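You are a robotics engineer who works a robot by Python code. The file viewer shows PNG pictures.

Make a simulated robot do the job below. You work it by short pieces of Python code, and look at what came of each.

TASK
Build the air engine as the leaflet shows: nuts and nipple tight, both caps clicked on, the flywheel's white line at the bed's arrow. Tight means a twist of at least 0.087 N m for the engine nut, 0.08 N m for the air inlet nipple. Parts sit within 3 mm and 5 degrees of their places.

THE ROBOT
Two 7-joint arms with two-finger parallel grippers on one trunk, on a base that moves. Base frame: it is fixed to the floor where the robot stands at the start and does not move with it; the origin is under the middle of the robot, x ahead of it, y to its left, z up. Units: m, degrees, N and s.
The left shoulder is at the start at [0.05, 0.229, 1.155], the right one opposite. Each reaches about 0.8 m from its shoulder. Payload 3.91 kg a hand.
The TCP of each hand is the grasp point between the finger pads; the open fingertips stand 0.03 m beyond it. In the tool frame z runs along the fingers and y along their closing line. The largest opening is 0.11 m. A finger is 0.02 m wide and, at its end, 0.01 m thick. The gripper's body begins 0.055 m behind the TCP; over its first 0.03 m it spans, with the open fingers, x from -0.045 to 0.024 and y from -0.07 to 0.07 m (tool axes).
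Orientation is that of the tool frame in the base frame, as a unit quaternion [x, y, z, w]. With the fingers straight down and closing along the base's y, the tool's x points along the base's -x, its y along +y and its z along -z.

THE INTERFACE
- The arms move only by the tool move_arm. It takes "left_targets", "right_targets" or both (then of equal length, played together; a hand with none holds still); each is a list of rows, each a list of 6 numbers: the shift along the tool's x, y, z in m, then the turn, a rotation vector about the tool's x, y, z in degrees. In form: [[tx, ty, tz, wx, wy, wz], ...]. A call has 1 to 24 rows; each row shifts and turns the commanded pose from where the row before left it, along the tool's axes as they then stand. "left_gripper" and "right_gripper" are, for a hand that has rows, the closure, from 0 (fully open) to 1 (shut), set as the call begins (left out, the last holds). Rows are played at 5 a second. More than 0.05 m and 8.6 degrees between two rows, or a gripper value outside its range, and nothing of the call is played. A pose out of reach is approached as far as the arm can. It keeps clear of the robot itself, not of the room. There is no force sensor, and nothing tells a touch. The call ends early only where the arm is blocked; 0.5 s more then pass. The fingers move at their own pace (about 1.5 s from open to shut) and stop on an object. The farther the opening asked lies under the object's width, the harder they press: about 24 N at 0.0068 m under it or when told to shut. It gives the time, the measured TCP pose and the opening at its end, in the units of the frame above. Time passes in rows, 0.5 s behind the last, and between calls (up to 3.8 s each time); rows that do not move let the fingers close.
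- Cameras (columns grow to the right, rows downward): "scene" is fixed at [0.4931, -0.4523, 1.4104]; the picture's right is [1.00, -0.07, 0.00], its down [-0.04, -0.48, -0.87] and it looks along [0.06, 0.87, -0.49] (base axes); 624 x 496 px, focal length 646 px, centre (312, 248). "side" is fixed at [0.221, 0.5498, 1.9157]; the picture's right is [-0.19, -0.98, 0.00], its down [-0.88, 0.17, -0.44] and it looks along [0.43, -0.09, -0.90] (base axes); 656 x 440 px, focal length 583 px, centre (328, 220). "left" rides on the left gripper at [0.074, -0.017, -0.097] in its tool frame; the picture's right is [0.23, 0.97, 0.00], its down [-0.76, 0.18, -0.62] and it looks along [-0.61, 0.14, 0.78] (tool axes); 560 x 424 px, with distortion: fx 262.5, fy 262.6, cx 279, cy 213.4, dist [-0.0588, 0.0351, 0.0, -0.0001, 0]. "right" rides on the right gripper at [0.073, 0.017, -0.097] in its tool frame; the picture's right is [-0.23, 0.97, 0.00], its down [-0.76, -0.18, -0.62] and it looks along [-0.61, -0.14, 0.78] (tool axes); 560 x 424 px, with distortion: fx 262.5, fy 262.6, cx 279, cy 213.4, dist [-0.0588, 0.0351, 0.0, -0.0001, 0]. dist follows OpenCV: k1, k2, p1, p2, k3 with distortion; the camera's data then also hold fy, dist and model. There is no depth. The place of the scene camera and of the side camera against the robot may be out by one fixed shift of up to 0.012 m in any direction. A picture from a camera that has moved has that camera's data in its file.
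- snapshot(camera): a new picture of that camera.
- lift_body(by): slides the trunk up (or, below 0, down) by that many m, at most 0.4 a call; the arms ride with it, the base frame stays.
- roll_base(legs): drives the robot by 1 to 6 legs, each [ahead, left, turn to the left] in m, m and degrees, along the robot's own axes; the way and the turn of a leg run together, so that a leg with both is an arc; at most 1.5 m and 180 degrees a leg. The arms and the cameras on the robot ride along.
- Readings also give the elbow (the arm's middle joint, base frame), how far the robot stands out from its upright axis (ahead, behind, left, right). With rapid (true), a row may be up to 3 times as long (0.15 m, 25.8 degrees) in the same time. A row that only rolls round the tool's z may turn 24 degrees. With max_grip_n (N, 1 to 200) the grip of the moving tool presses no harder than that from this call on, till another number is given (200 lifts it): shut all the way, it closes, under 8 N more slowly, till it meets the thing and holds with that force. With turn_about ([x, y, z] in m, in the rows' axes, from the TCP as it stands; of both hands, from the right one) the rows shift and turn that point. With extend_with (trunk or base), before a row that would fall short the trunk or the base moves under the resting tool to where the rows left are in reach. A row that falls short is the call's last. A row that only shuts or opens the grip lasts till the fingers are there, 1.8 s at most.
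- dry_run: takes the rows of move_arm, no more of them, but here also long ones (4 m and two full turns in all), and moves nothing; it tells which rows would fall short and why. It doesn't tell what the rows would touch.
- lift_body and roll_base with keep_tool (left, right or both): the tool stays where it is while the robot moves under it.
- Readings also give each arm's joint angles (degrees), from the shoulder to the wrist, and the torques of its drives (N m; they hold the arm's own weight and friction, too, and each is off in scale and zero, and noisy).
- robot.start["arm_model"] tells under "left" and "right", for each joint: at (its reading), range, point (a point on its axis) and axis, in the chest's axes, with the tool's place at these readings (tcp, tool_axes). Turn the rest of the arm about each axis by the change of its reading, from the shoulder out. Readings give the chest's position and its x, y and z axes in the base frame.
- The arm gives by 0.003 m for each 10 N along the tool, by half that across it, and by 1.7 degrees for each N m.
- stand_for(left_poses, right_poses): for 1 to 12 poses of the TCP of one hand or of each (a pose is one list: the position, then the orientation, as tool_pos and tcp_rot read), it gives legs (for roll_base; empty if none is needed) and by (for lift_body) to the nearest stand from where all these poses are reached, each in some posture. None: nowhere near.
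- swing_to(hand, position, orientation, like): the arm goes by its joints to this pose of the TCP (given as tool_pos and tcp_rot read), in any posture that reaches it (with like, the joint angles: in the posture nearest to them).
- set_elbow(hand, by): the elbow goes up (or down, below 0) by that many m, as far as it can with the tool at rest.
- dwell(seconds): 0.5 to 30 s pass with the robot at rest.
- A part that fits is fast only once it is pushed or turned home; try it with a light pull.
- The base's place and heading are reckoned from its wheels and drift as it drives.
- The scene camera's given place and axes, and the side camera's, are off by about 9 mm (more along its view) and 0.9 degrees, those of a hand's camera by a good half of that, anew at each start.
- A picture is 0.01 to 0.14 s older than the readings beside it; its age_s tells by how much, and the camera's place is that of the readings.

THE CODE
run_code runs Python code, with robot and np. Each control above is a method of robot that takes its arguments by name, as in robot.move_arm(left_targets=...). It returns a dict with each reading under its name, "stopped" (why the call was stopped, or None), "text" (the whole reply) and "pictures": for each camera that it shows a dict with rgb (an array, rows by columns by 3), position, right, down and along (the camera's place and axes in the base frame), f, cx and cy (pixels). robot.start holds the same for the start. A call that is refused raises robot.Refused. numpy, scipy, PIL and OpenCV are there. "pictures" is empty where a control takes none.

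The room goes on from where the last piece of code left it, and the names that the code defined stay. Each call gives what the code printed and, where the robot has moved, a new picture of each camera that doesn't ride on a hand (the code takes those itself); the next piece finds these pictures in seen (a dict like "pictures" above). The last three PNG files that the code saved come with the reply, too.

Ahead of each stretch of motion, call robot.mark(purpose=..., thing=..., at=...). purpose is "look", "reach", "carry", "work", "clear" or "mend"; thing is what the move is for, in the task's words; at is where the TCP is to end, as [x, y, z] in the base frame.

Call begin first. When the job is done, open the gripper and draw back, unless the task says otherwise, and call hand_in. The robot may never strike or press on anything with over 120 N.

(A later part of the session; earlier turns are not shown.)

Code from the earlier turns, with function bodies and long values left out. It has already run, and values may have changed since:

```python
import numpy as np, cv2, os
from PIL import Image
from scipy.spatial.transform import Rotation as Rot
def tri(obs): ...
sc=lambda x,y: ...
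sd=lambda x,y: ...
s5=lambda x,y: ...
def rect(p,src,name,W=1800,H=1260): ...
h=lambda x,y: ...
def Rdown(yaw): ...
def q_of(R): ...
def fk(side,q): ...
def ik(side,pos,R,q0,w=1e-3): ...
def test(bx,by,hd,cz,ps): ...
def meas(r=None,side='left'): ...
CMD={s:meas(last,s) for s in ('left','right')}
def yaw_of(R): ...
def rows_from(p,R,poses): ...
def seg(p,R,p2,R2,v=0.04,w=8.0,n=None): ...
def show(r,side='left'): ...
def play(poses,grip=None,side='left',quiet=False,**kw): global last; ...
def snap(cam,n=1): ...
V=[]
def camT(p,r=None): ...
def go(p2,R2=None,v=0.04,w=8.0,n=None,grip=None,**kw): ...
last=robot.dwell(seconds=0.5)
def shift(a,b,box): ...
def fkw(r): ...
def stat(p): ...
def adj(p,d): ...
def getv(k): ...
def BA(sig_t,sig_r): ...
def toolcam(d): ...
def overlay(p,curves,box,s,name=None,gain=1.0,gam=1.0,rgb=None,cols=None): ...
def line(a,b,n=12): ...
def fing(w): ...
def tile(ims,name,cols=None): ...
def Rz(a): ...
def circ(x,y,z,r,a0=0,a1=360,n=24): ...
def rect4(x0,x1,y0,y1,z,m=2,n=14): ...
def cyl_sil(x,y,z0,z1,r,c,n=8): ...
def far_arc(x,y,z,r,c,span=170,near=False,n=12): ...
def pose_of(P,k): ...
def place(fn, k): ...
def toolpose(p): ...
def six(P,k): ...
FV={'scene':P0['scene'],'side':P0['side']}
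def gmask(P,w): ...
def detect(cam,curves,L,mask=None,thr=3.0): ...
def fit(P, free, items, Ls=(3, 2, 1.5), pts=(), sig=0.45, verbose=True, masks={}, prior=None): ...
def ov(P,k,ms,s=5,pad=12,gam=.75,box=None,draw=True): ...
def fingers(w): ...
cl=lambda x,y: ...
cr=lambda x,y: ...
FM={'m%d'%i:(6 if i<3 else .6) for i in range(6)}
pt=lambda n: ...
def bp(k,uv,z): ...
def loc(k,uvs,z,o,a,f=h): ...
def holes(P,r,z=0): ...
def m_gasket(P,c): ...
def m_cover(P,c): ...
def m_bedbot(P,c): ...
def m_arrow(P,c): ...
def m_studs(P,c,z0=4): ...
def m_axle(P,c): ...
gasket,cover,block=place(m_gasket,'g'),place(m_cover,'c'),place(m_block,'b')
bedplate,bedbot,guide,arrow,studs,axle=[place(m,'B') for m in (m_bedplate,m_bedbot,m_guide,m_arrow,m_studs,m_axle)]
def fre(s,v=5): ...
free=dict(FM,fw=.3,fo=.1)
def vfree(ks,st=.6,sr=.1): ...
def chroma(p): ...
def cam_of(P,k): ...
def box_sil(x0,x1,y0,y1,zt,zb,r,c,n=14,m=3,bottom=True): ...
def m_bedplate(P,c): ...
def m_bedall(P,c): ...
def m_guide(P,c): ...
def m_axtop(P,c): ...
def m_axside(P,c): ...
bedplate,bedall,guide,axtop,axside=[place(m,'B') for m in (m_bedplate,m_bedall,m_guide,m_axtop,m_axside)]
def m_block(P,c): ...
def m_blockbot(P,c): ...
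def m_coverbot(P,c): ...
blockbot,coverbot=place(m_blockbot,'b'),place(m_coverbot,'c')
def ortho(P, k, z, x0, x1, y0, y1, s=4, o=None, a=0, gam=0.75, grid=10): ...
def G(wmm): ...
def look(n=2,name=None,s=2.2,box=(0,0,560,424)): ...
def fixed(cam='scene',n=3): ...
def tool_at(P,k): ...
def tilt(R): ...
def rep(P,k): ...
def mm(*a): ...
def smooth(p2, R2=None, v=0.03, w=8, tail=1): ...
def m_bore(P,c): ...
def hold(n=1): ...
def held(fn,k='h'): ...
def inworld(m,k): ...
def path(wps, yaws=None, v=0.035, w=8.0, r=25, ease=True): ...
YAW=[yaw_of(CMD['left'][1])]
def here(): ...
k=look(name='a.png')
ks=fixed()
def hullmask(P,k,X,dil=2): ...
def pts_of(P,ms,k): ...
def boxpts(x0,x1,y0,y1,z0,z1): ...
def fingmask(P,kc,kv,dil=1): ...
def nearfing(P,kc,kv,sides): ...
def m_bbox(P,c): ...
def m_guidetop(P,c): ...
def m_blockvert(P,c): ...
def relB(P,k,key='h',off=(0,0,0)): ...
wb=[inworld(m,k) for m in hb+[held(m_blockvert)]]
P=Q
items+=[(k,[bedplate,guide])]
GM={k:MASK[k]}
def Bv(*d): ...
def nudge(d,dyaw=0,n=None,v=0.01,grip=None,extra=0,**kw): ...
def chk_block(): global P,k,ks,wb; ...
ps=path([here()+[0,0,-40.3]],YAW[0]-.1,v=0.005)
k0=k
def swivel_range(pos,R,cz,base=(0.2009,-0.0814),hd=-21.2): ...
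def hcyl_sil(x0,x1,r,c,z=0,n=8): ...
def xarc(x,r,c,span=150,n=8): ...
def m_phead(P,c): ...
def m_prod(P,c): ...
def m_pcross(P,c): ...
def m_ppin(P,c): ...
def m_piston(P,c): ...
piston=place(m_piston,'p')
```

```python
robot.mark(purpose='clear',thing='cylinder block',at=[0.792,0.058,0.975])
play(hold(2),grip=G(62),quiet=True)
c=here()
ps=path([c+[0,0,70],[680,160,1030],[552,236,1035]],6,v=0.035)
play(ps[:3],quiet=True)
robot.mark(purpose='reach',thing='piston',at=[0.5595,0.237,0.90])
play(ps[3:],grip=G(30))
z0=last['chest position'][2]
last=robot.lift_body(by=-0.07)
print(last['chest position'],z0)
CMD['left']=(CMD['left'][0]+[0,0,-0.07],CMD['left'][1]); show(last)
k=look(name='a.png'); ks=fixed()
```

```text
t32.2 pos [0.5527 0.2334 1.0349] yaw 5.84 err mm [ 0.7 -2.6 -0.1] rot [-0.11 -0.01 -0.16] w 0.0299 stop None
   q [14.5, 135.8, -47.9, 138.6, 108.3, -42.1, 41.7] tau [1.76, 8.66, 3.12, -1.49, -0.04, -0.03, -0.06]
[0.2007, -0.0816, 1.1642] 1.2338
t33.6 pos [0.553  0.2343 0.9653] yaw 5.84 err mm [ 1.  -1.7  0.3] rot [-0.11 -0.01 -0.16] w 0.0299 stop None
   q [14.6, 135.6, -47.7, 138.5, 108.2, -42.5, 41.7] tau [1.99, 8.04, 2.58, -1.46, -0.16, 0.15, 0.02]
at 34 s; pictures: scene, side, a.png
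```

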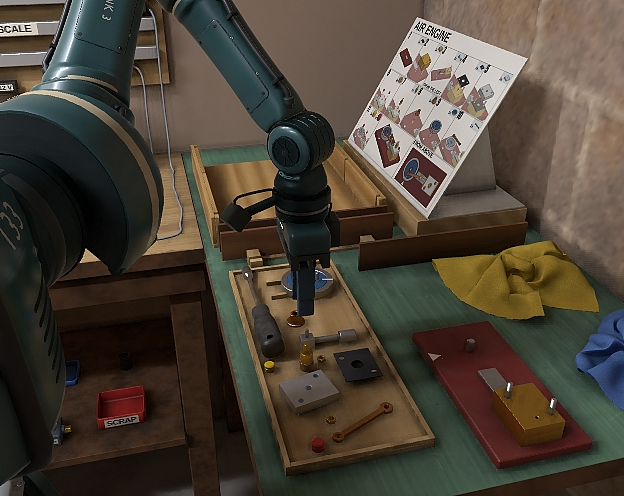

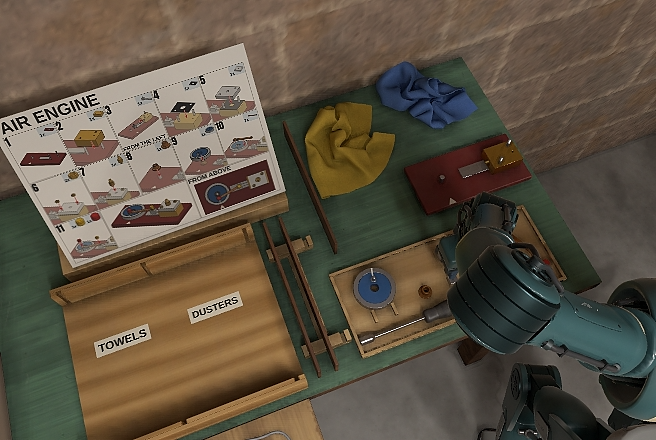

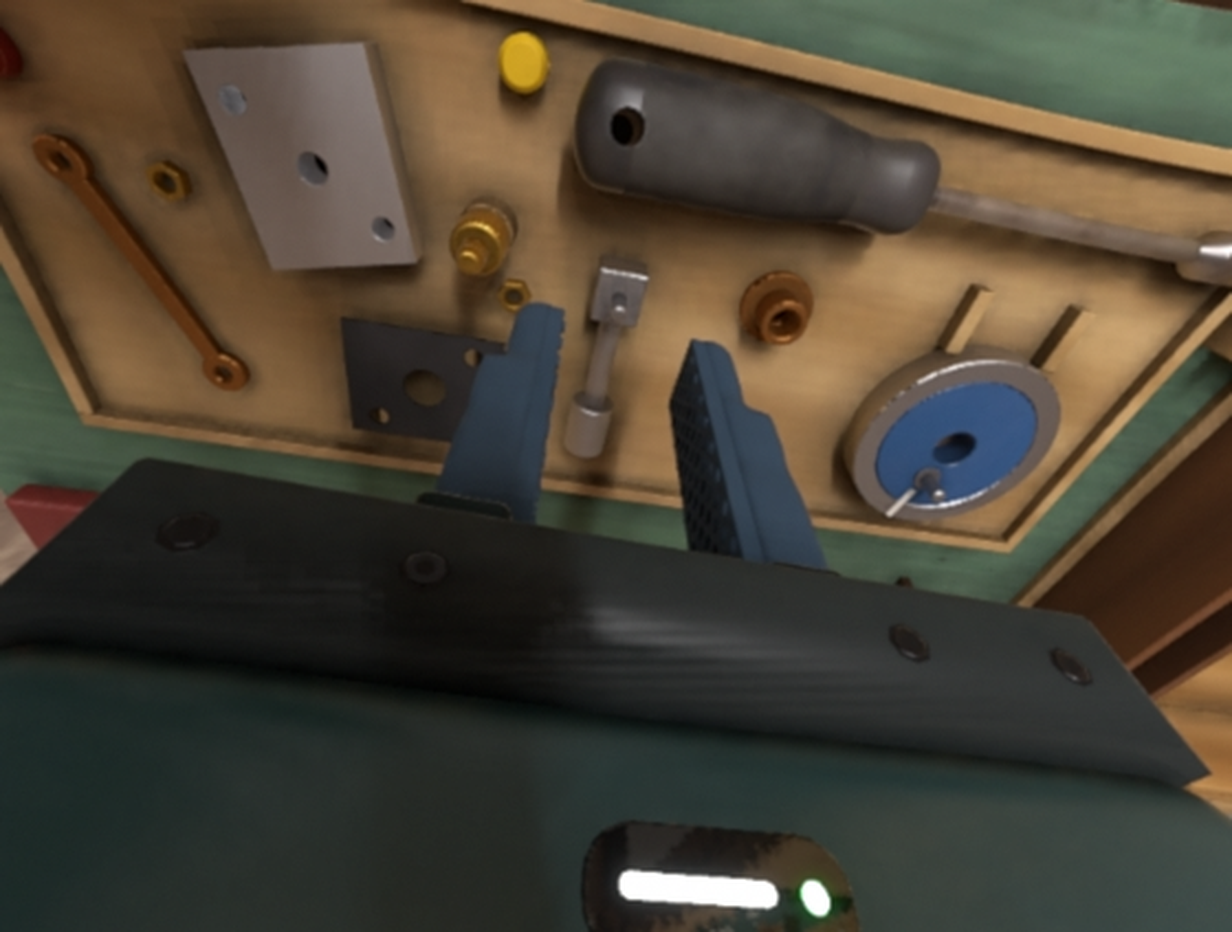

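```python
print(k,ks)
P=fit(P,vfree([k],.5,.08),[(k,[cover,gasket])],Ls=(3,2,1.3)); rep(P,k)
items+=[(k,[cover,gasket,coverbot])]; free.update(vfree([k],.5,.08)); free['cH']=1
def chr2(p,mode='sat'):
    f=p['rgb'].astype(np.float32)+4; q=dict(p)
    c=(f[...,0]-f[...,2])/(f[...,0]+f[...,2])*420+40
    q['rgb']=np.uint8(np.clip(np.repeat(c[...,None],3,2),0,255)); return q
def cv_(k,fn=chr2):
    if isinstance(k,str):
        kk=k+'_'+fn.__name__; FV[kk]=fn(FV[k]); return kk
    q=fn(V[k]); q['alias']=V[k].get('alias',k); V.append(q); return len(V)-1
P.update(px=559.5,py=236.8,pz=873.3,pL=18,pT=8.5)
kc=cv_(k); k6c=cv_(6); k5c=cv_(5); k9c=cv_(9)
pf=fre('px py pz pa ph0 ph1 phr prr pL pW pT pB ppH ppr',2)
Q=fit(P,pf,[(k,[piston]),(6,[piston]),(5,[piston]),(9,[piston]),('scene_p',[piston]),(0,[piston]),(1,[piston])],Ls=(2.5,1.8,1.3))
Q2=fit(Q,pf,[(kc,[piston]),(k6c,[piston]),(k5c,[piston]),(k9c,[piston]),(cv_('scene_p'),[piston])],Ls=(2,1.5))
tile([ov(Q,k_,[piston],s=600,pad=8) for k_ in (k,6,'scene_p')]+[ov(Q2,k_,[piston],s=600,pad=8) for k_ in (kc,k6c,'scene_p_chr2')],'a.png',3)
P.update(dx=P['Bx'],dy=P['By'],dz=P['Bz']+26,da=P['Ba'])
blockB=[place(m,'d') for m in (m_block,m_blockbot,m_blockvert)]
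P=fit(P,dict(dx=.4,dy=.4,dz=2,da=1),[(ks,blockB)])
print(Rz(P['Ba']).T@(np.array([P['dx'],P['dy'],P['dz']])-[P['Bx'],P['By'],P['Bz']]))
ov(P,ks,blockB+[studs],s=800).save('b.png')
```

```text
18 scene_11
v18_0=-0.02(0.24) v18_1=0.30(0.26) v18_2=-0.52(0.19) v18_3=-0.04(0.06) v18_4=-0.01(0.06) v18_5=0.07(0.06)
  n,med px: [(18, 189, 0.21)]
view 18 tool [552.98 233.91 965.74] yaw 5.69 tilt [0.   0.03] | -cmd [ 0.98 -2.09  0.74] [ 0.    0.03 -0.31] | raw [-0.  -0.3 -0.9] read [ 0.   0.4 -0.4] fk [ 0.6 -0.6 -0.8]
px=559.68(0.08) py=236.43(0.07) pz=872.89(0.09) pa=6.69(0.12) ph0=45.02(2.00) ph1=67.55(0.12) phr=6.35(0.08) prr=3.06(0.05) pL=18.35(0.23) pW=16.60(0.29) pT=7.90(0.31) pB=5.63(0.41) ppH=18.72(0.38) ppr=2.42(0.11)
  n,med px: [(18, 66, 0.37), (6, 76, 0.26), (5, 40, 0.17), (9, 33, 0.17), ('scene_p', 76, 0.26), (0, 66, 0.27), (1, 33, 0.37)]
px=559.48(0.09) py=236.57(0.08) pz=873.79(0.09) pa=6.57(0.12) ph0=45.00(2.00) ph1=67.54(0.13) phr=7.10(0.08) prr=3.54(0.05) pL=18.88(0.24) pW=15.10(0.26) pT=7.05(0.38) pB=7.02(0.34) ppH=18.11(0.43) ppr=2.20(0.16)
  n,med px: [(19, 75, 0.33), (20, 81, 0.26), (21, 40, 0.63), (22, 34, 0.26), ('scene_p_chr2', 81, 0.37)]
dx=791.49(0.20) dy=59.54(0.33) dz=900.38(0.33) da=-80.77(0.24)
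  n,med px: [('scene_11', 133, 0.18)]
[-0.1042 -0.1948 25.1839]
at 34 s; pictures: a.png, b.png
```

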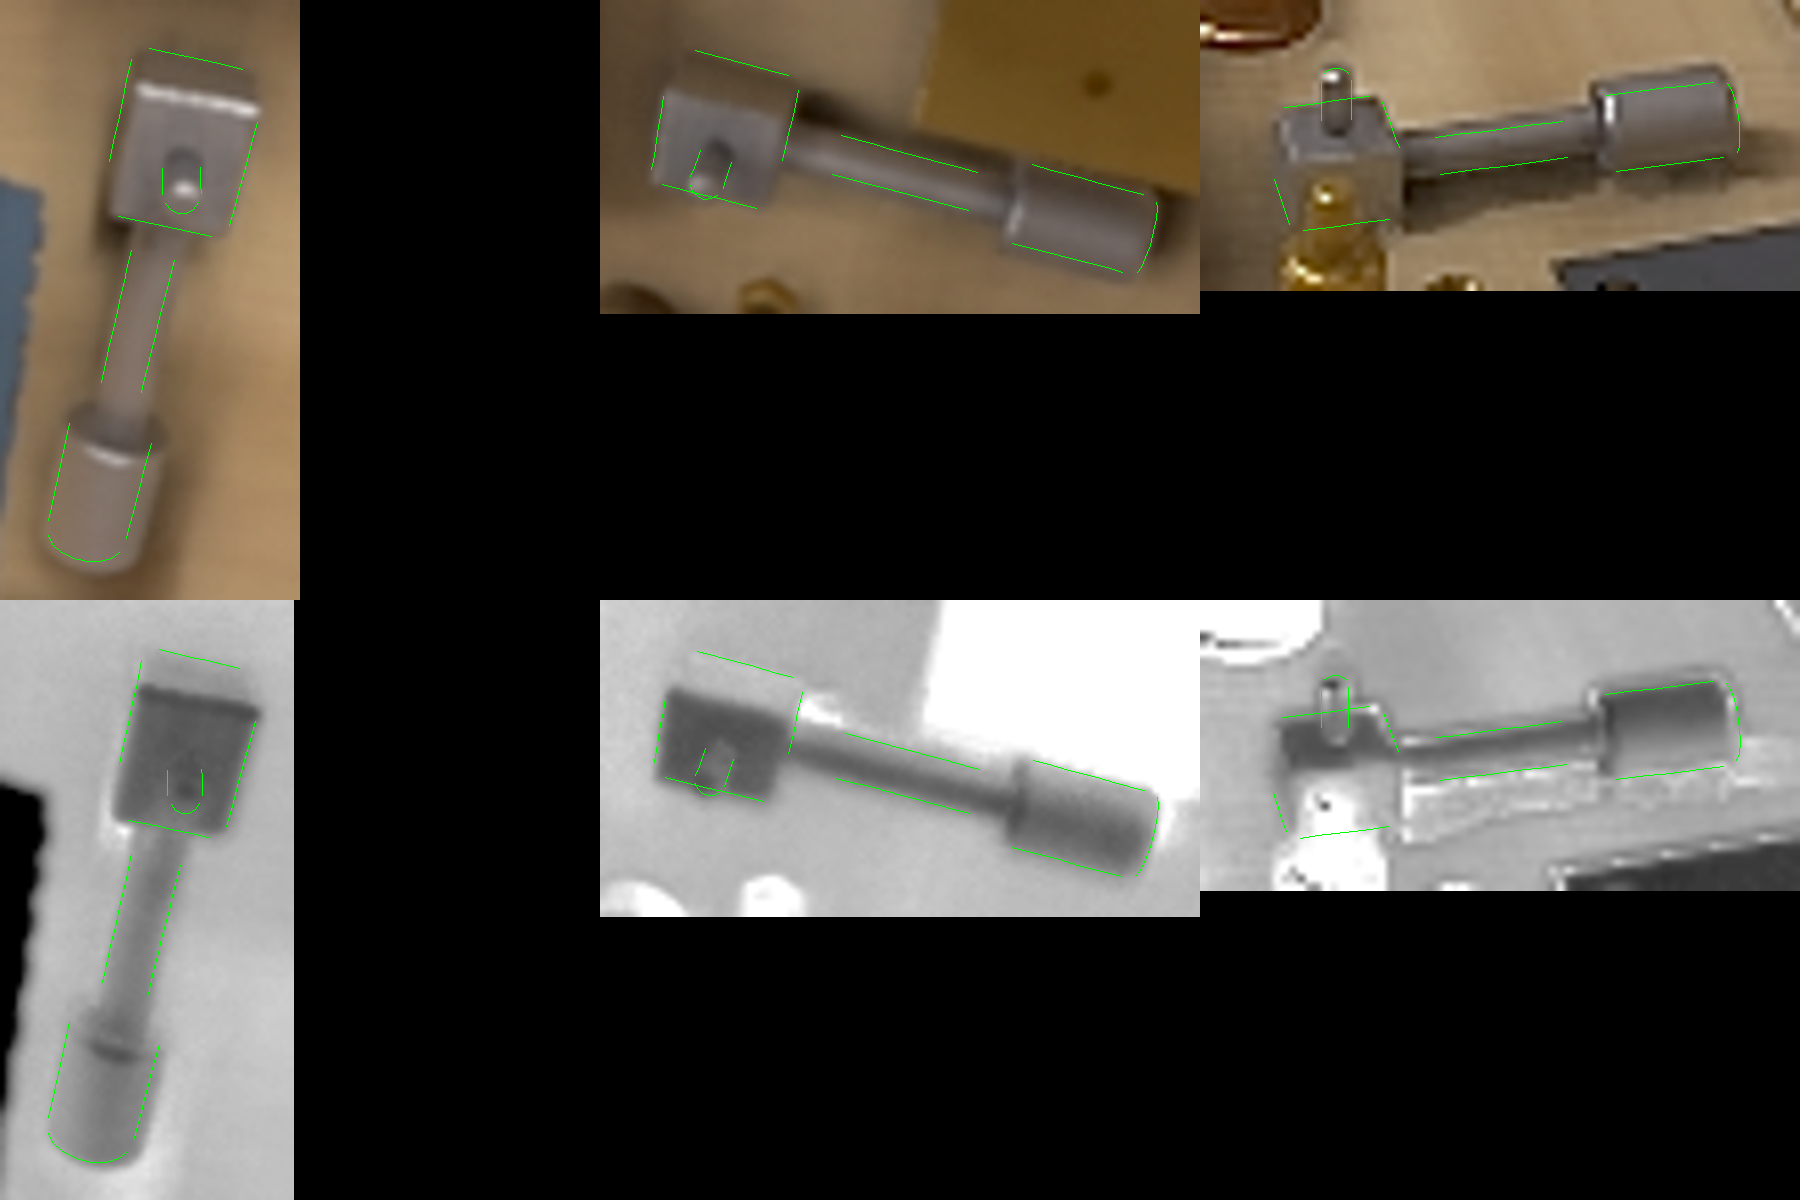

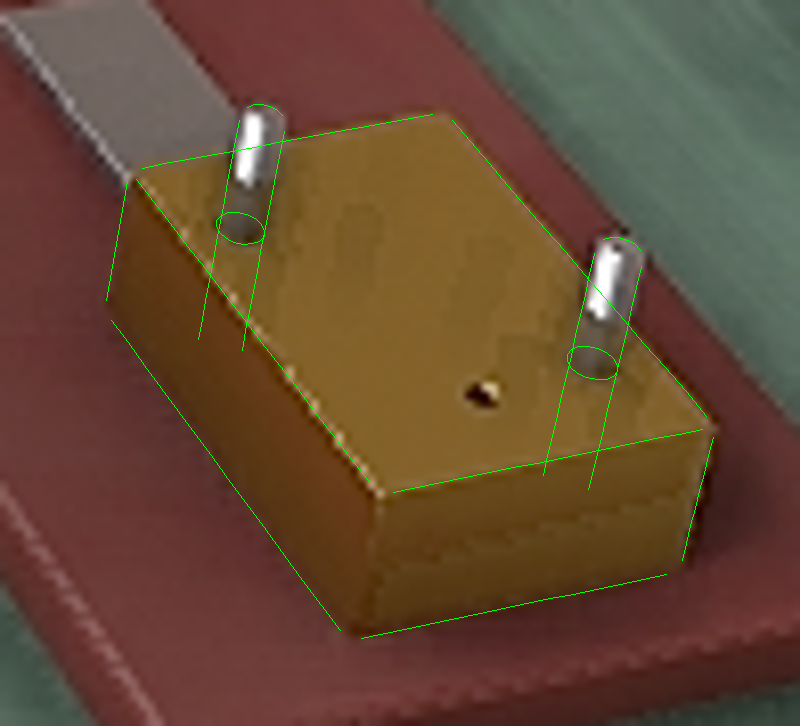

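View /workdir/runs/start0/b.png

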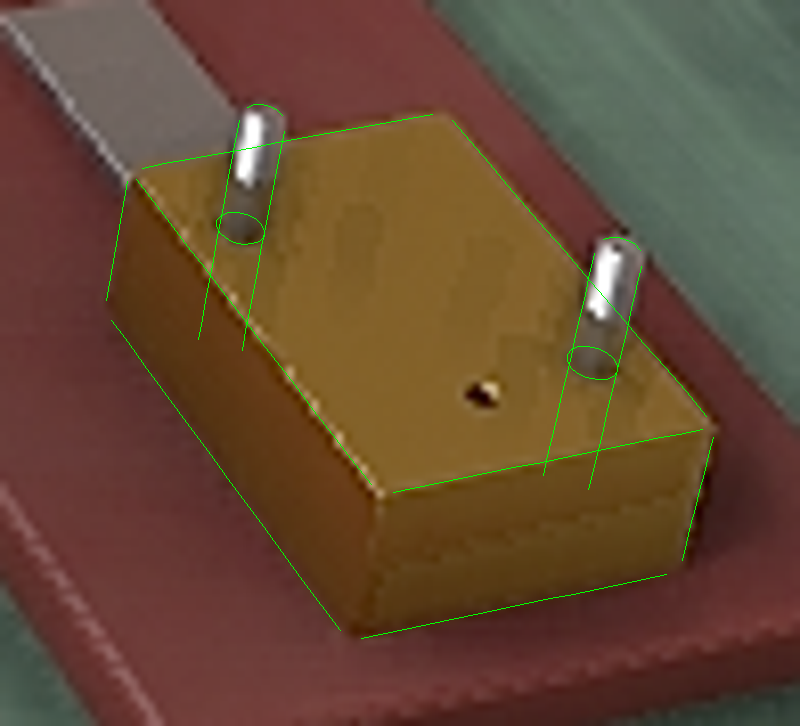

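```python
P=Q; P.update(px=559.6,py=236.5,pz=873.3,pa=6.6,phr=7,prr=3.5,pL=18,pW=16,pT=8,pB=7,ppH=18.5,ppr=2.5,ph1=68,ph0=46,dx=791.49,dy=59.54,dz=900.4,da=-80.8)
def resync(ks_):
    A=np.array([V[k]['cmd'][0]*1e3 for k in ks_]); B=np.array([tool_at(P,k)[0] for k in ks_])
    rv=np.array([Rot.from_matrix(tool_at(P,k)[1]@V[k]['cmd'][1].T).as_rotvec(degrees=True) for k in ks_])
    print(np.round(B-A,1),np.round(rv,2))
    E=Rot.from_rotvec(rv.mean(0),degrees=True).as_matrix(); t=(B-A@E.T).mean(0); print('res',np.round(B-A@E.T-t,1))
    CMD['left']=(E@CMD['left'][0]+t*1e-3,E@CMD['left'][1])
resync([4,5,6,9,10,11,12,14,15,18])
def level(): CMD['left']=CMD['left']
def path(wps,yaws=None,v=0.035,w=8.0,r=25,ease=True,keep=False):
    p0,R0=CMD['left']; W=[p0*1e3]+[np.array(a,float) for a in wps]; pts=[W[0]]
    for i in range(1,len(W)-1):
        a,b,c=W[i-1],W[i],W[i+1]; la,lc=np.linalg.norm(a-b),np.linalg.norm(c-b)
        A=b+(a-b)/la*min(r,la*.5); C=b+(c-b)/lc*min(r,lc*.5)
        pts+=list(np.linspace(pts[-1],A,30)[1:])+[(1-t)**2*A+2*t*(1-t)*b+t*t*C for t in np.linspace(0,1,30)[1:]]
    pts+=list(np.linspace(pts[-1],W[-1],30)[1:]); pts=np.array(pts)
    s=np.r_[0,np.cumsum(np.linalg.norm(np.diff(pts,axis=0),axis=1)+1e-9)]; L=s[-1]
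    y0=YAW[0]; y1=y0 if yaws is None else yaws
    s0=min(20,L*.2) if len(W)>2 else 0; s1=L-(min(15,L*.15) if len(W)>2 else 0)
    fr=np.clip((s-s0)/(s1-s0),0,1); E=Rot.from_matrix(R0@Rdown(y0).T).as_rotvec()
    cost=np.r_[0,np.cumsum(np.maximum(np.diff(s)/(v*1e3),np.abs(np.diff(fr)*(y1-y0))/w))]; T=cost[-1]
    n=max(1,int(np.ceil(T))); st=np.ones(n)
    if ease and n>1: st=np.r_[.45,np.ones(n-1),.45,.15]
    elif ease: st=np.array([.75,.25])
    u=np.cumsum(st)/st.sum()*T; out=[]
    for ui in u:
        f=np.interp(ui,cost,fr); out.append((np.array([np.interp(ui,cost,pts[:,j]) for j in range(3)])*1e-3,Rot.from_rotvec(E*(1 if keep else 1-f)).as_matrix()@Rdown(y0+(y1-y0)*f)))
    YAW[0]=y1
    return out
play(path([[P['px'],P['py']+.3,925],[P['px'],P['py']+.3,900]],P['pa'],v=0.02),grip=G(27))
k=look(name='a.png')
Q=fit(P,vfree([k],.5,.08),[(k,[cover,piston])],Ls=(3,2,1.3)); rep(Q,k)
```

```text
[[ 0.1 -0.6  2. ]
 [ 1.6 -0.7  0.8]
 [ 1.1  0.1  2.3]
 [ 1.4 -1.6 -1.3]
 [ 1.2 -1.9 -0.7]
 [ 0.9 -1.9  0.4]
 [ 0.  -1.1 -0.5]
 [ 0.5 -1.1  0. ]
 [ 0.2 -0.9 -0.3]
 [ 1.  -2.1  0.7]] [[ 0.04  0.07 -0.25]
 [-0.21 -0.05 -0.29]
 [-0.07 -0.25 -0.06]
 [-0.21 -0.08  0.04]
 [-0.14 -0.06  0.07]
 [-0.17 -0.05  0.19]
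 [-0.15  0.01 -0.14]
 [-0.18  0.04 -0.35]
 [-0.27  0.1   0.04]
 [ 0.    0.03 -0.31]]
res [[-0.6  0.5  1.5]
 [ 0.7  0.3  0.6]
 [ 0.1  1.   2.3]
 [ 0.3 -0.5 -1.3]
 [ 0.2 -0.8 -0.7]
 [ 0.3 -0.5 -0.2]
 [-0.6  0.3 -1.1]
 [-0.1  0.3 -0.6]
 [-0.5  0.5 -1. ]
 [ 0.  -1.2  0.6]]
t35.3 pos [0.5592 0.2365 0.8997] yaw 6.77 err mm [-0.4 -0.3 -0.3] rot [-0.12  0.11  0.17] w 0.0269 stop None
   q [2.9, 125.4, -47.6, 135.0, 91.0, -35.9, 55.6] tau [3.9, 9.87, 2.74, -0.06, 0.0, 0.09, -0.03]
v23_0=-0.48(0.16) v23_1=-0.04(0.19) v23_2=0.41(0.14) v23_3=0.01(0.07) v23_4=0.03(0.06) v23_5=0.01(0.05)
  n,med px: [(23, 131, 0.21)]
view 23 tool [558.99 235.67 899.17] yaw 6.79 tilt [-0.12  0.16] | -cmd [-0.61 -1.13 -0.83] [-0.12  0.16  0.19] | raw [-0.9 -0.2  0.2] read [0.2 0.8 0.5] fk [ 0.5 -0.4  0.2]
at 35 s; pictures: scene, side, a.png
```

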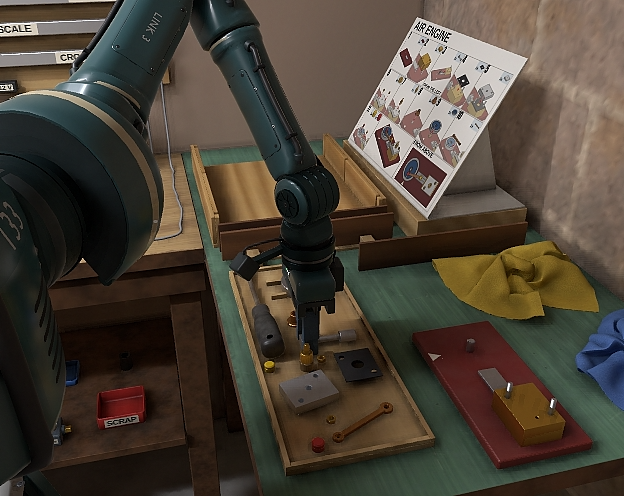

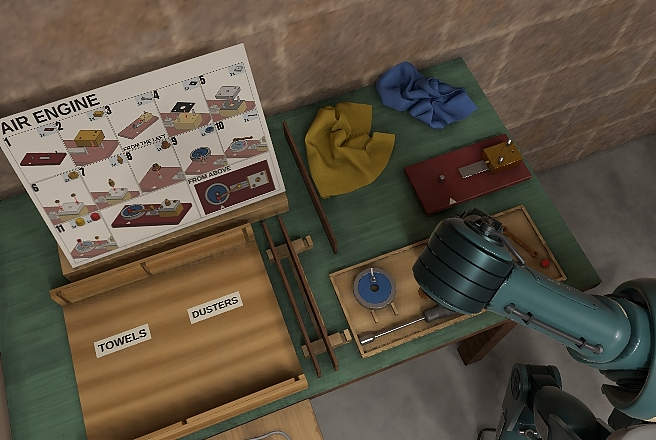

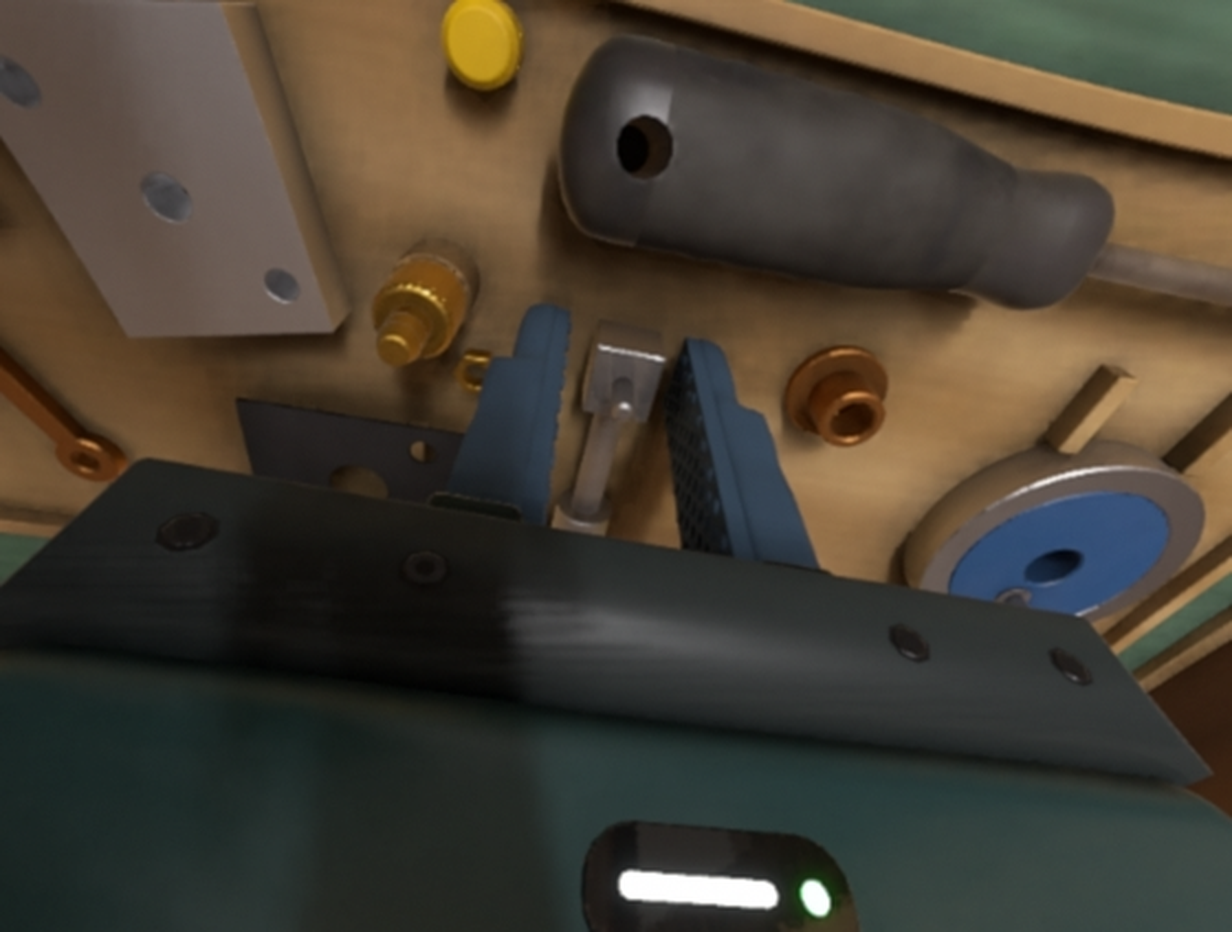

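```python
P=Q; k23=k
play(hold(1),grip=1.0)
kg=look()
def Bp(*d): return np.array([P['Bx'],P['By'],874.4])+Bv(*d)
robot.mark(purpose='carry',thing='piston into the cylinder block',at=list(Bp(-63.5,0,37)*1e-3))
c=here(); tgt=Bp(-106,0,11+26+3)
play(path([c+[0,0,65],tgt+[-8,0,50],tgt],P['da']-.2,v=0.03))
k=look(name='a.png'); ks=fixed()
```

```text
t35.8 pos [0.5592 0.2365 0.8998] yaw 6.77 err mm [-0.4 -0.3 -0.2] rot [-0.12  0.11  0.17] w 0.0153 stop None
   q [2.9, 125.4, -47.6, 135.0, 91.0, -35.9, 55.6] tau [3.41, 9.26, 2.7, -0.22, -0.05, 0.09, -0.03]
t39.4 pos [0.7738 0.164  0.9128] yaw -80.92 err mm [-1.42 -0.18 -1.6 ] rot [0.31 0.19 0.08] w 0.0153 stop None
   q [-51.0, 122.2, 21.6, 92.3, 111.8, -57.6, -43.7] tau [11.04, 5.77, 4.82, -1.67, -0.05, 0.04, 0.0]
at 39 s; pictures: scene, side, a.png
```

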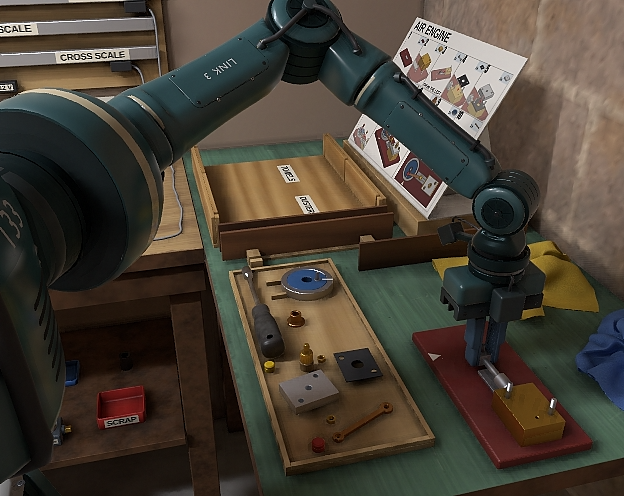

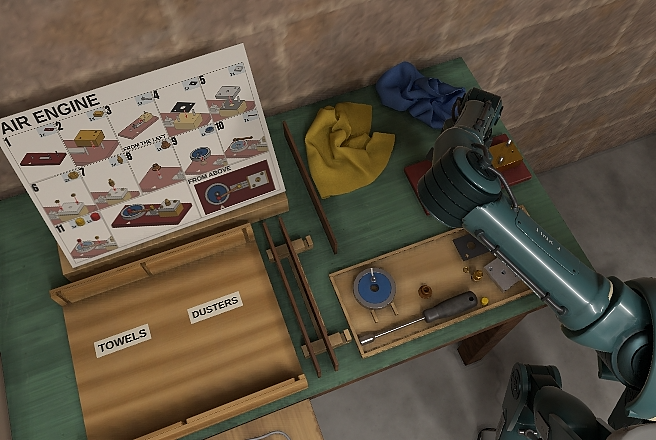

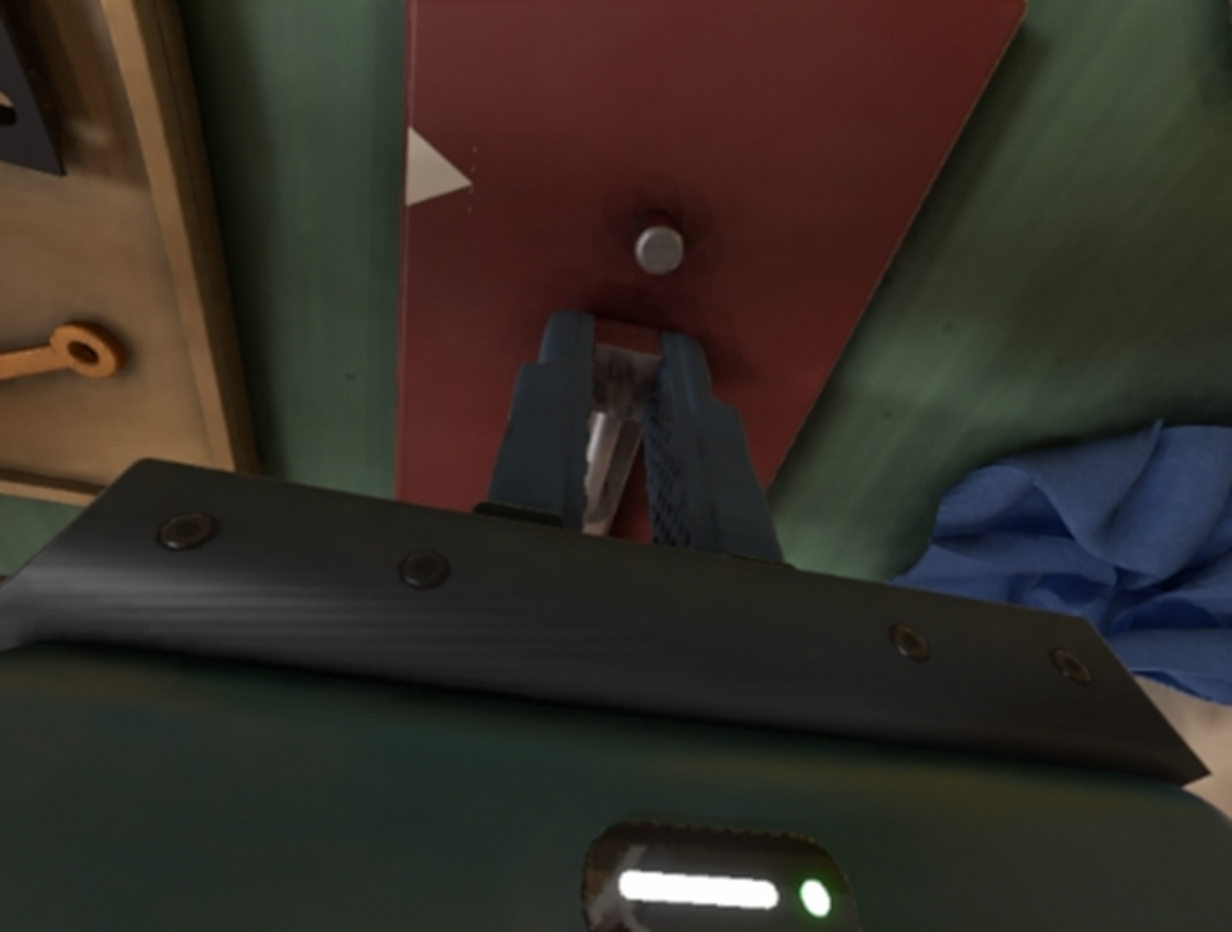

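```python
def m_arrow(P,c): return [line([P['Ax']+s*P['Aw']*.85,P['Ay']+(P['At']-P['Ay'])*.15,P.get('Az',0)],[P['Ax']+s*P['Aw']*.1,P['Ay']+(P['At']-P['Ay'])*.9,P.get('Az',0)],8) for s in(-1,1)]
arrow2=place(m_arrow,'B')
items=[(a,[arrow2 if m is arrow else m for m in b]) for a,b in items]; arrow=arrow2; free['Az']=.5; P['Az']=.3
P=fit(P,vfree([k],.5,.08),[(k,[bedplate,arrow,axtop])],Ls=(4,2,1.3)); rep(P,k)
items+=[(k,[bedplate,arrow,axtop]),('scene_11',blockB),(23,[cover])]; free.update(vfree([k,23],.5,.08)); free.update(dx=.5,dy=.5,dz=1,da=1)
P=fit(P,free,items,Ls=(1.8,1.3),masks=GM,prior=dict({k:0 for k in FM},Az=0.3)); rep(P,k)
P.update(hx=.7,hy=0,hz=-25.9,ha=0,hrx=0,hry=0)
hp=held(lambda P,c:m_phead(P,c)+m_prod(P,c)); hpis=held(m_piston)
Q=fit(P,dict(hx=.5,hy=.2,hz=.5,ha=.4,hry=1),[(ks,[inworld(hp,k)]),(('held',kg),[hpis]),(('held',k),[hp])],masks={ks:hullmask(P,ks,pts_of(P,[place(m_bbox,'d')],ks),1)|hullmask(P,ks,pts_of(P,[studs],ks)[:25],1)},Ls=(2,1.5))
print(relB(Q,k),relB(Q,k,off=(68,0,0)))
tile([ov(Q,k,[inworld(hpis,k),axtop,arrow,guide],s=5,box=(170,40,330,250)),ov(Q,ks,[inworld(hp,k),guide]+blockB,s=12,box=(455,335,545,425))],'a.png')
ov(Q,ks,[inworld(hp,k),guide]+blockB,s=12,box=(455,335,545,425),draw=False).save('b.png')
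```

```text
v25_0=0.45(0.18) v25_1=-0.01(0.18) v25_2=0.42(0.17) v25_3=-0.02(0.07) v25_4=-0.00(0.06) v25_5=0.02(0.06)
  n,med px: [(25, 52, 0.21)]
view 25 tool [774.36 164.7  912.68] yaw -80.85 tilt [0.29 0.11] | -cmd [-0.87  0.52 -1.72] [0.29 0.11 0.15] | raw [-0.5  0.9  0.5] read [-0.6 -0.7  0.1] fk [-1.1 -0.7  0.5]
m0=-2.60(0.16) m1=6.27(0.13) m2=3.00(0.19) m3=-0.48(0.05) m4=0.60(0.06) m5=-0.45(0.03) fw=19.28(0.06) fo=0.34(0.07) gL=58.01(0.12) gW=48.13(0.11) gh=3.52(0.05) gc=7.95(0.05) cL=58.32(0.09) cW=48.24(0.09) ch=3.36(0.04) cc=4.15(0.05) b0=-32.78(0.09) b1=32.76(0.08) bW=49.94(0.10) bh=3.21(0.04) B0=-194.35(0.31) B1=44.53(0.17) BW=115.17(0.46) G0=-92.96(0.16) G1=-33.22(0.33) GW=23.64(0.29) GH=3.91(0.42) Ax=-136.85(0.16) Aw=7.81(0.12) At=-41.19(0.21) sH=44.93(0.44) sr=2.99(0.05) aH=15.05(0.40) ar=5.20(0.05) gx=618.92(0.21) gy=179.94(0.21) gz=875.66(0.32) ga=-81.23(0.11) cx=552.39(0.22) cy=138.13(0.23) cz=878.17(0.33) ca=21.66(0.09) bx=603.00(0.24) by=293.52(0.23) bz=892.79(0.32) ba=-80.82(0.10) Bx=791.60(0.27) By=59.57(0.26) Bz=875.07(0.50) Ba=-81.08(0.07) scene0=4.33(1.20) side0=3.38(2.81) scene1=19.87(1.19) side1=-1.86(2.91) scene2=-2.97(0.70) side2=10.79(1.89) scene3=0.75(0.08) side3=0.54(0.14) scene4=1.27(0.08) side4=0.34(0.14) scene5=0.58(0.07) side5=0.76(0.08) v0_0=-0.26(0.46) v0_1=-0.16(0.48) v0_2=-0.17(0.38) v0_3=0.02(0.06) v0_4=0.06(0.05) v0_5=-0.11(0.05) v1_0=0.59(0.39) v1_1=-0.04(0.42) v1_2=-0.28(0.31) v1_3=-0.00(0.06) v1_4=0.03(0.06) v1_5=0.00(0.05) v4_0=-0.96(0.36) v4_1=0.02(0.37) v4_2=-0.95(0.30) v4_3=-0.03(0.07) v4_4=-0.09(0.07) v4_5=-0.05(0.06) v5_0=-0.20(0.35) v5_1=-0.22(0.34) v5_2=0.11(0.24) v5_3=-0.01(0.07) v5_4=-0.02(0.07) v5_5=0.00(0.06) v6_0=0.24(0.35) v6_1=-0.06(0.38) v6_2=-0.15(0.34) v6_3=-0.01(0.07) v6_4=-0.06(0.07) v6_5=0.06(0.07) Br=2.61(0.75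) v9_0=0.00(0.28) v9_1=-0.21(0.29) v9_2=-0.16(0.29) v9_3=-0.03(0.07) v9_4=-0.00(0.07) v9_5=0.01(0.07) bH=25.52(0.20) v11_0=0.56(0.32) v11_1=-0.54(0.36) v11_2=0.38(0.40) v11_3=0.03(0.07) v11_4=0.03(0.07) v11_5=0.01(0.07) v18_0=0.15(0.30) v18_1=0.52(0.31) v18_2=-0.58(0.29) v18_3=0.00(0.07) v18_4=-0.01(0.06) v18_5=0.05(0.06) cH=11.98(0.37) Az=0.40(0.37) v25_0=0.37(0.28) v25_1=-0.17(0.28) v25_2=0.44(0.29) v25_3=0.00(0.07) v25_4=0.00(0.07) v25_5=0.01(0.07) v23_0=-0.31(0.27) v23_1=0.09(0.29) v23_2=0.34(0.32) v23_3=0.02(0.07) v23_4=0.01(0.07) v23_5=0.00(0.07) dx=791.30(0.32) dy=59.56(0.42) dz=900.42(0.51) da=-80.81(0.24)
  n,med px: [(0, 375, 0.13), (1, 283, 0.1), (4, 108, 0.08), (5, 300, 0.16), (6, 198, 0.22), ('scene', 436, 0.15), ('side', 373, 0.12), (7, 72, 0.15), (8, 72, 0.2), ('scene_c', 71, 0.18), (('f', 0), 88, 0.1), (('f', 1), 88, 0.06), (('f', 4), 88, 0.07), (9, 100, 0.19), (('f', 9), 75, 0.2), (11, 36, 0.1), (18, 216, 0.17), (25, 51, 0.12), ('scene_11', 132, 0.15), (23, 81, 0.17)]
view 25 tool [774.23 164.81 912.53] yaw -80.84 tilt [0.31 0.12] | -cmd [-0.99  0.63 -1.87] [0.31 0.12 0.16] | raw [-0.4  0.8  0.7] read [-0.4 -0.8  0.3] fk [-0.9 -0.8  0.6]
hx=0.64(0.26) hy=0.48(0.12) hz=-25.22(0.31) ha=0.99(0.23) hry=0.55(0.56)
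  n,med px: [('scene_13', 25, 0.85), (('held', 24), 31, 0.2), (('held', 25), 12, 0.18)]
(array([-106.1697,   -0.3841,   12.2434]), array([-0.0559,  0.8774,  1.2298])) (array([-38.1933,   1.0751,  11.2021]), array([-0.0559,  0.8774,  1.2298]))
at 39 s; pictures: b.png
```

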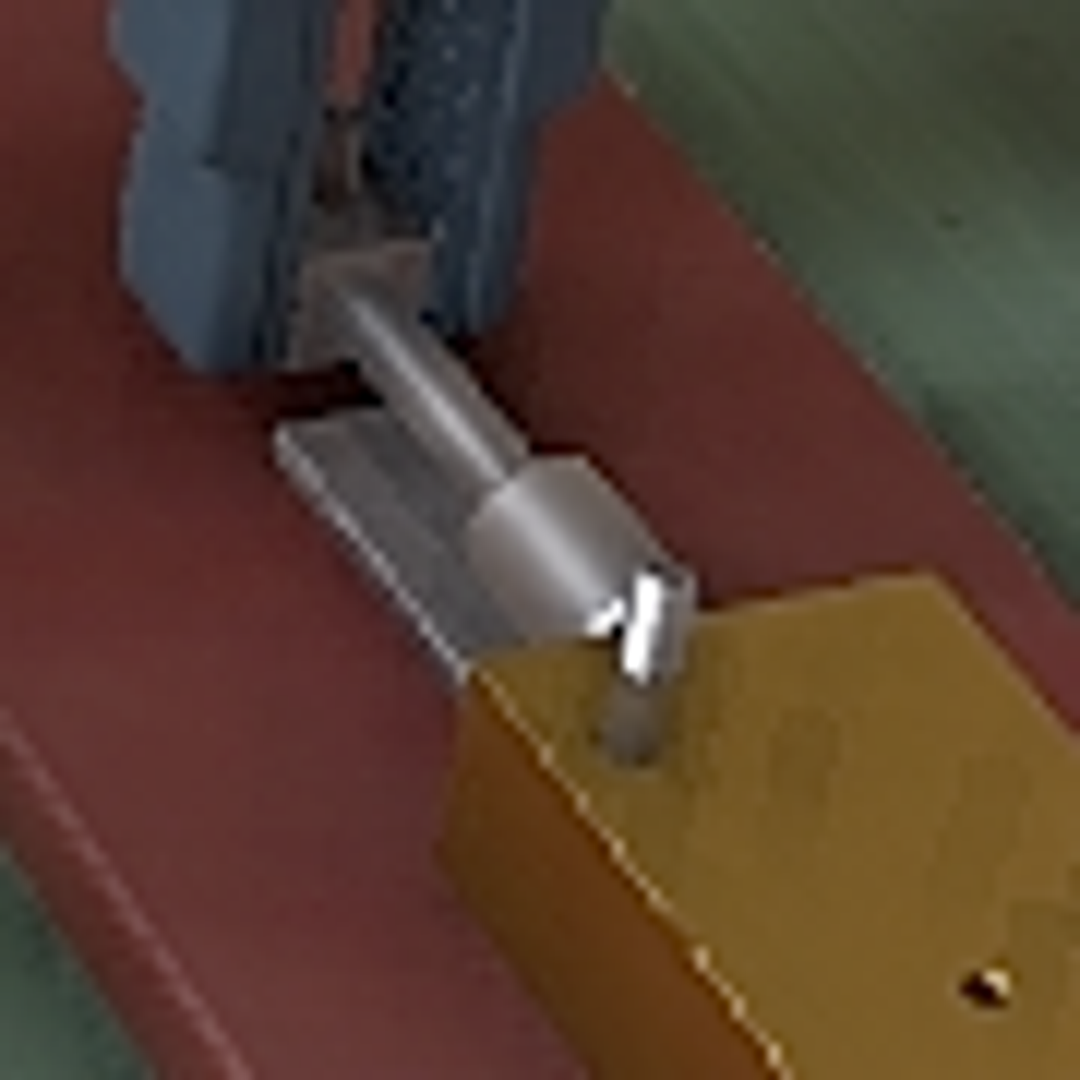

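```python
def tile(ims,name,cols=None):
    cols=cols or len(ims); W=max(i.width for i in ims);H=max(i.height for i in ims)
    o=Image.new('RGB',(W*cols,H*((len(ims)+cols-1)//cols)))
    for k,i in enumerate(ims): o.paste(i,(W*(k%cols),H*(k//cols)))
    if max(o.size)>1900: f=1900/max(o.size); o=o.resize((int(o.width*f),int(o.height*f)),Image.LANCZOS)
    o.save(name)
print(relB(P,k),relB(P,k,off=(68,0,0)))
def m_pfull(P,c):
    a=np.radians(np.linspace(0,360,25))
    return m_piston(P,c)+[np.stack([np.full(25,x),P['phr']*np.cos(a),P['phr']*np.sin(a)],1) for x in(P['ph0'],P['ph1'])]+rect4(-9,9,-8,8,P['pT'],m=0)
hf=held(m_pfull)
tile([ov(P,k,[inworld(hf,k),axtop,arrow,guide],s=6,box=(220,90,330,250),gam=.55),ov(P,ks,[inworld(hf,k),guide]+blockB,s=13,box=(460,345,530,415))],'a.png')
tile([ov(P,('held',kg),[hf],s=8,box=(240,135,320,250),gam=.6),ov(P,23,[place(m_pfull,'p')],s=8,box=(240,135,320,250),gam=.6)],'b.png')
```

```text
(array([-106.109 ,   -0.8681,   11.5655]), array([-0.0711,  0.3249,  0.2385])) (array([-38.1107,  -0.585 ,  11.1799]), array([-0.0711,  0.3249,  0.2385]))
at 39 s; pictures: a.png, b.png
```

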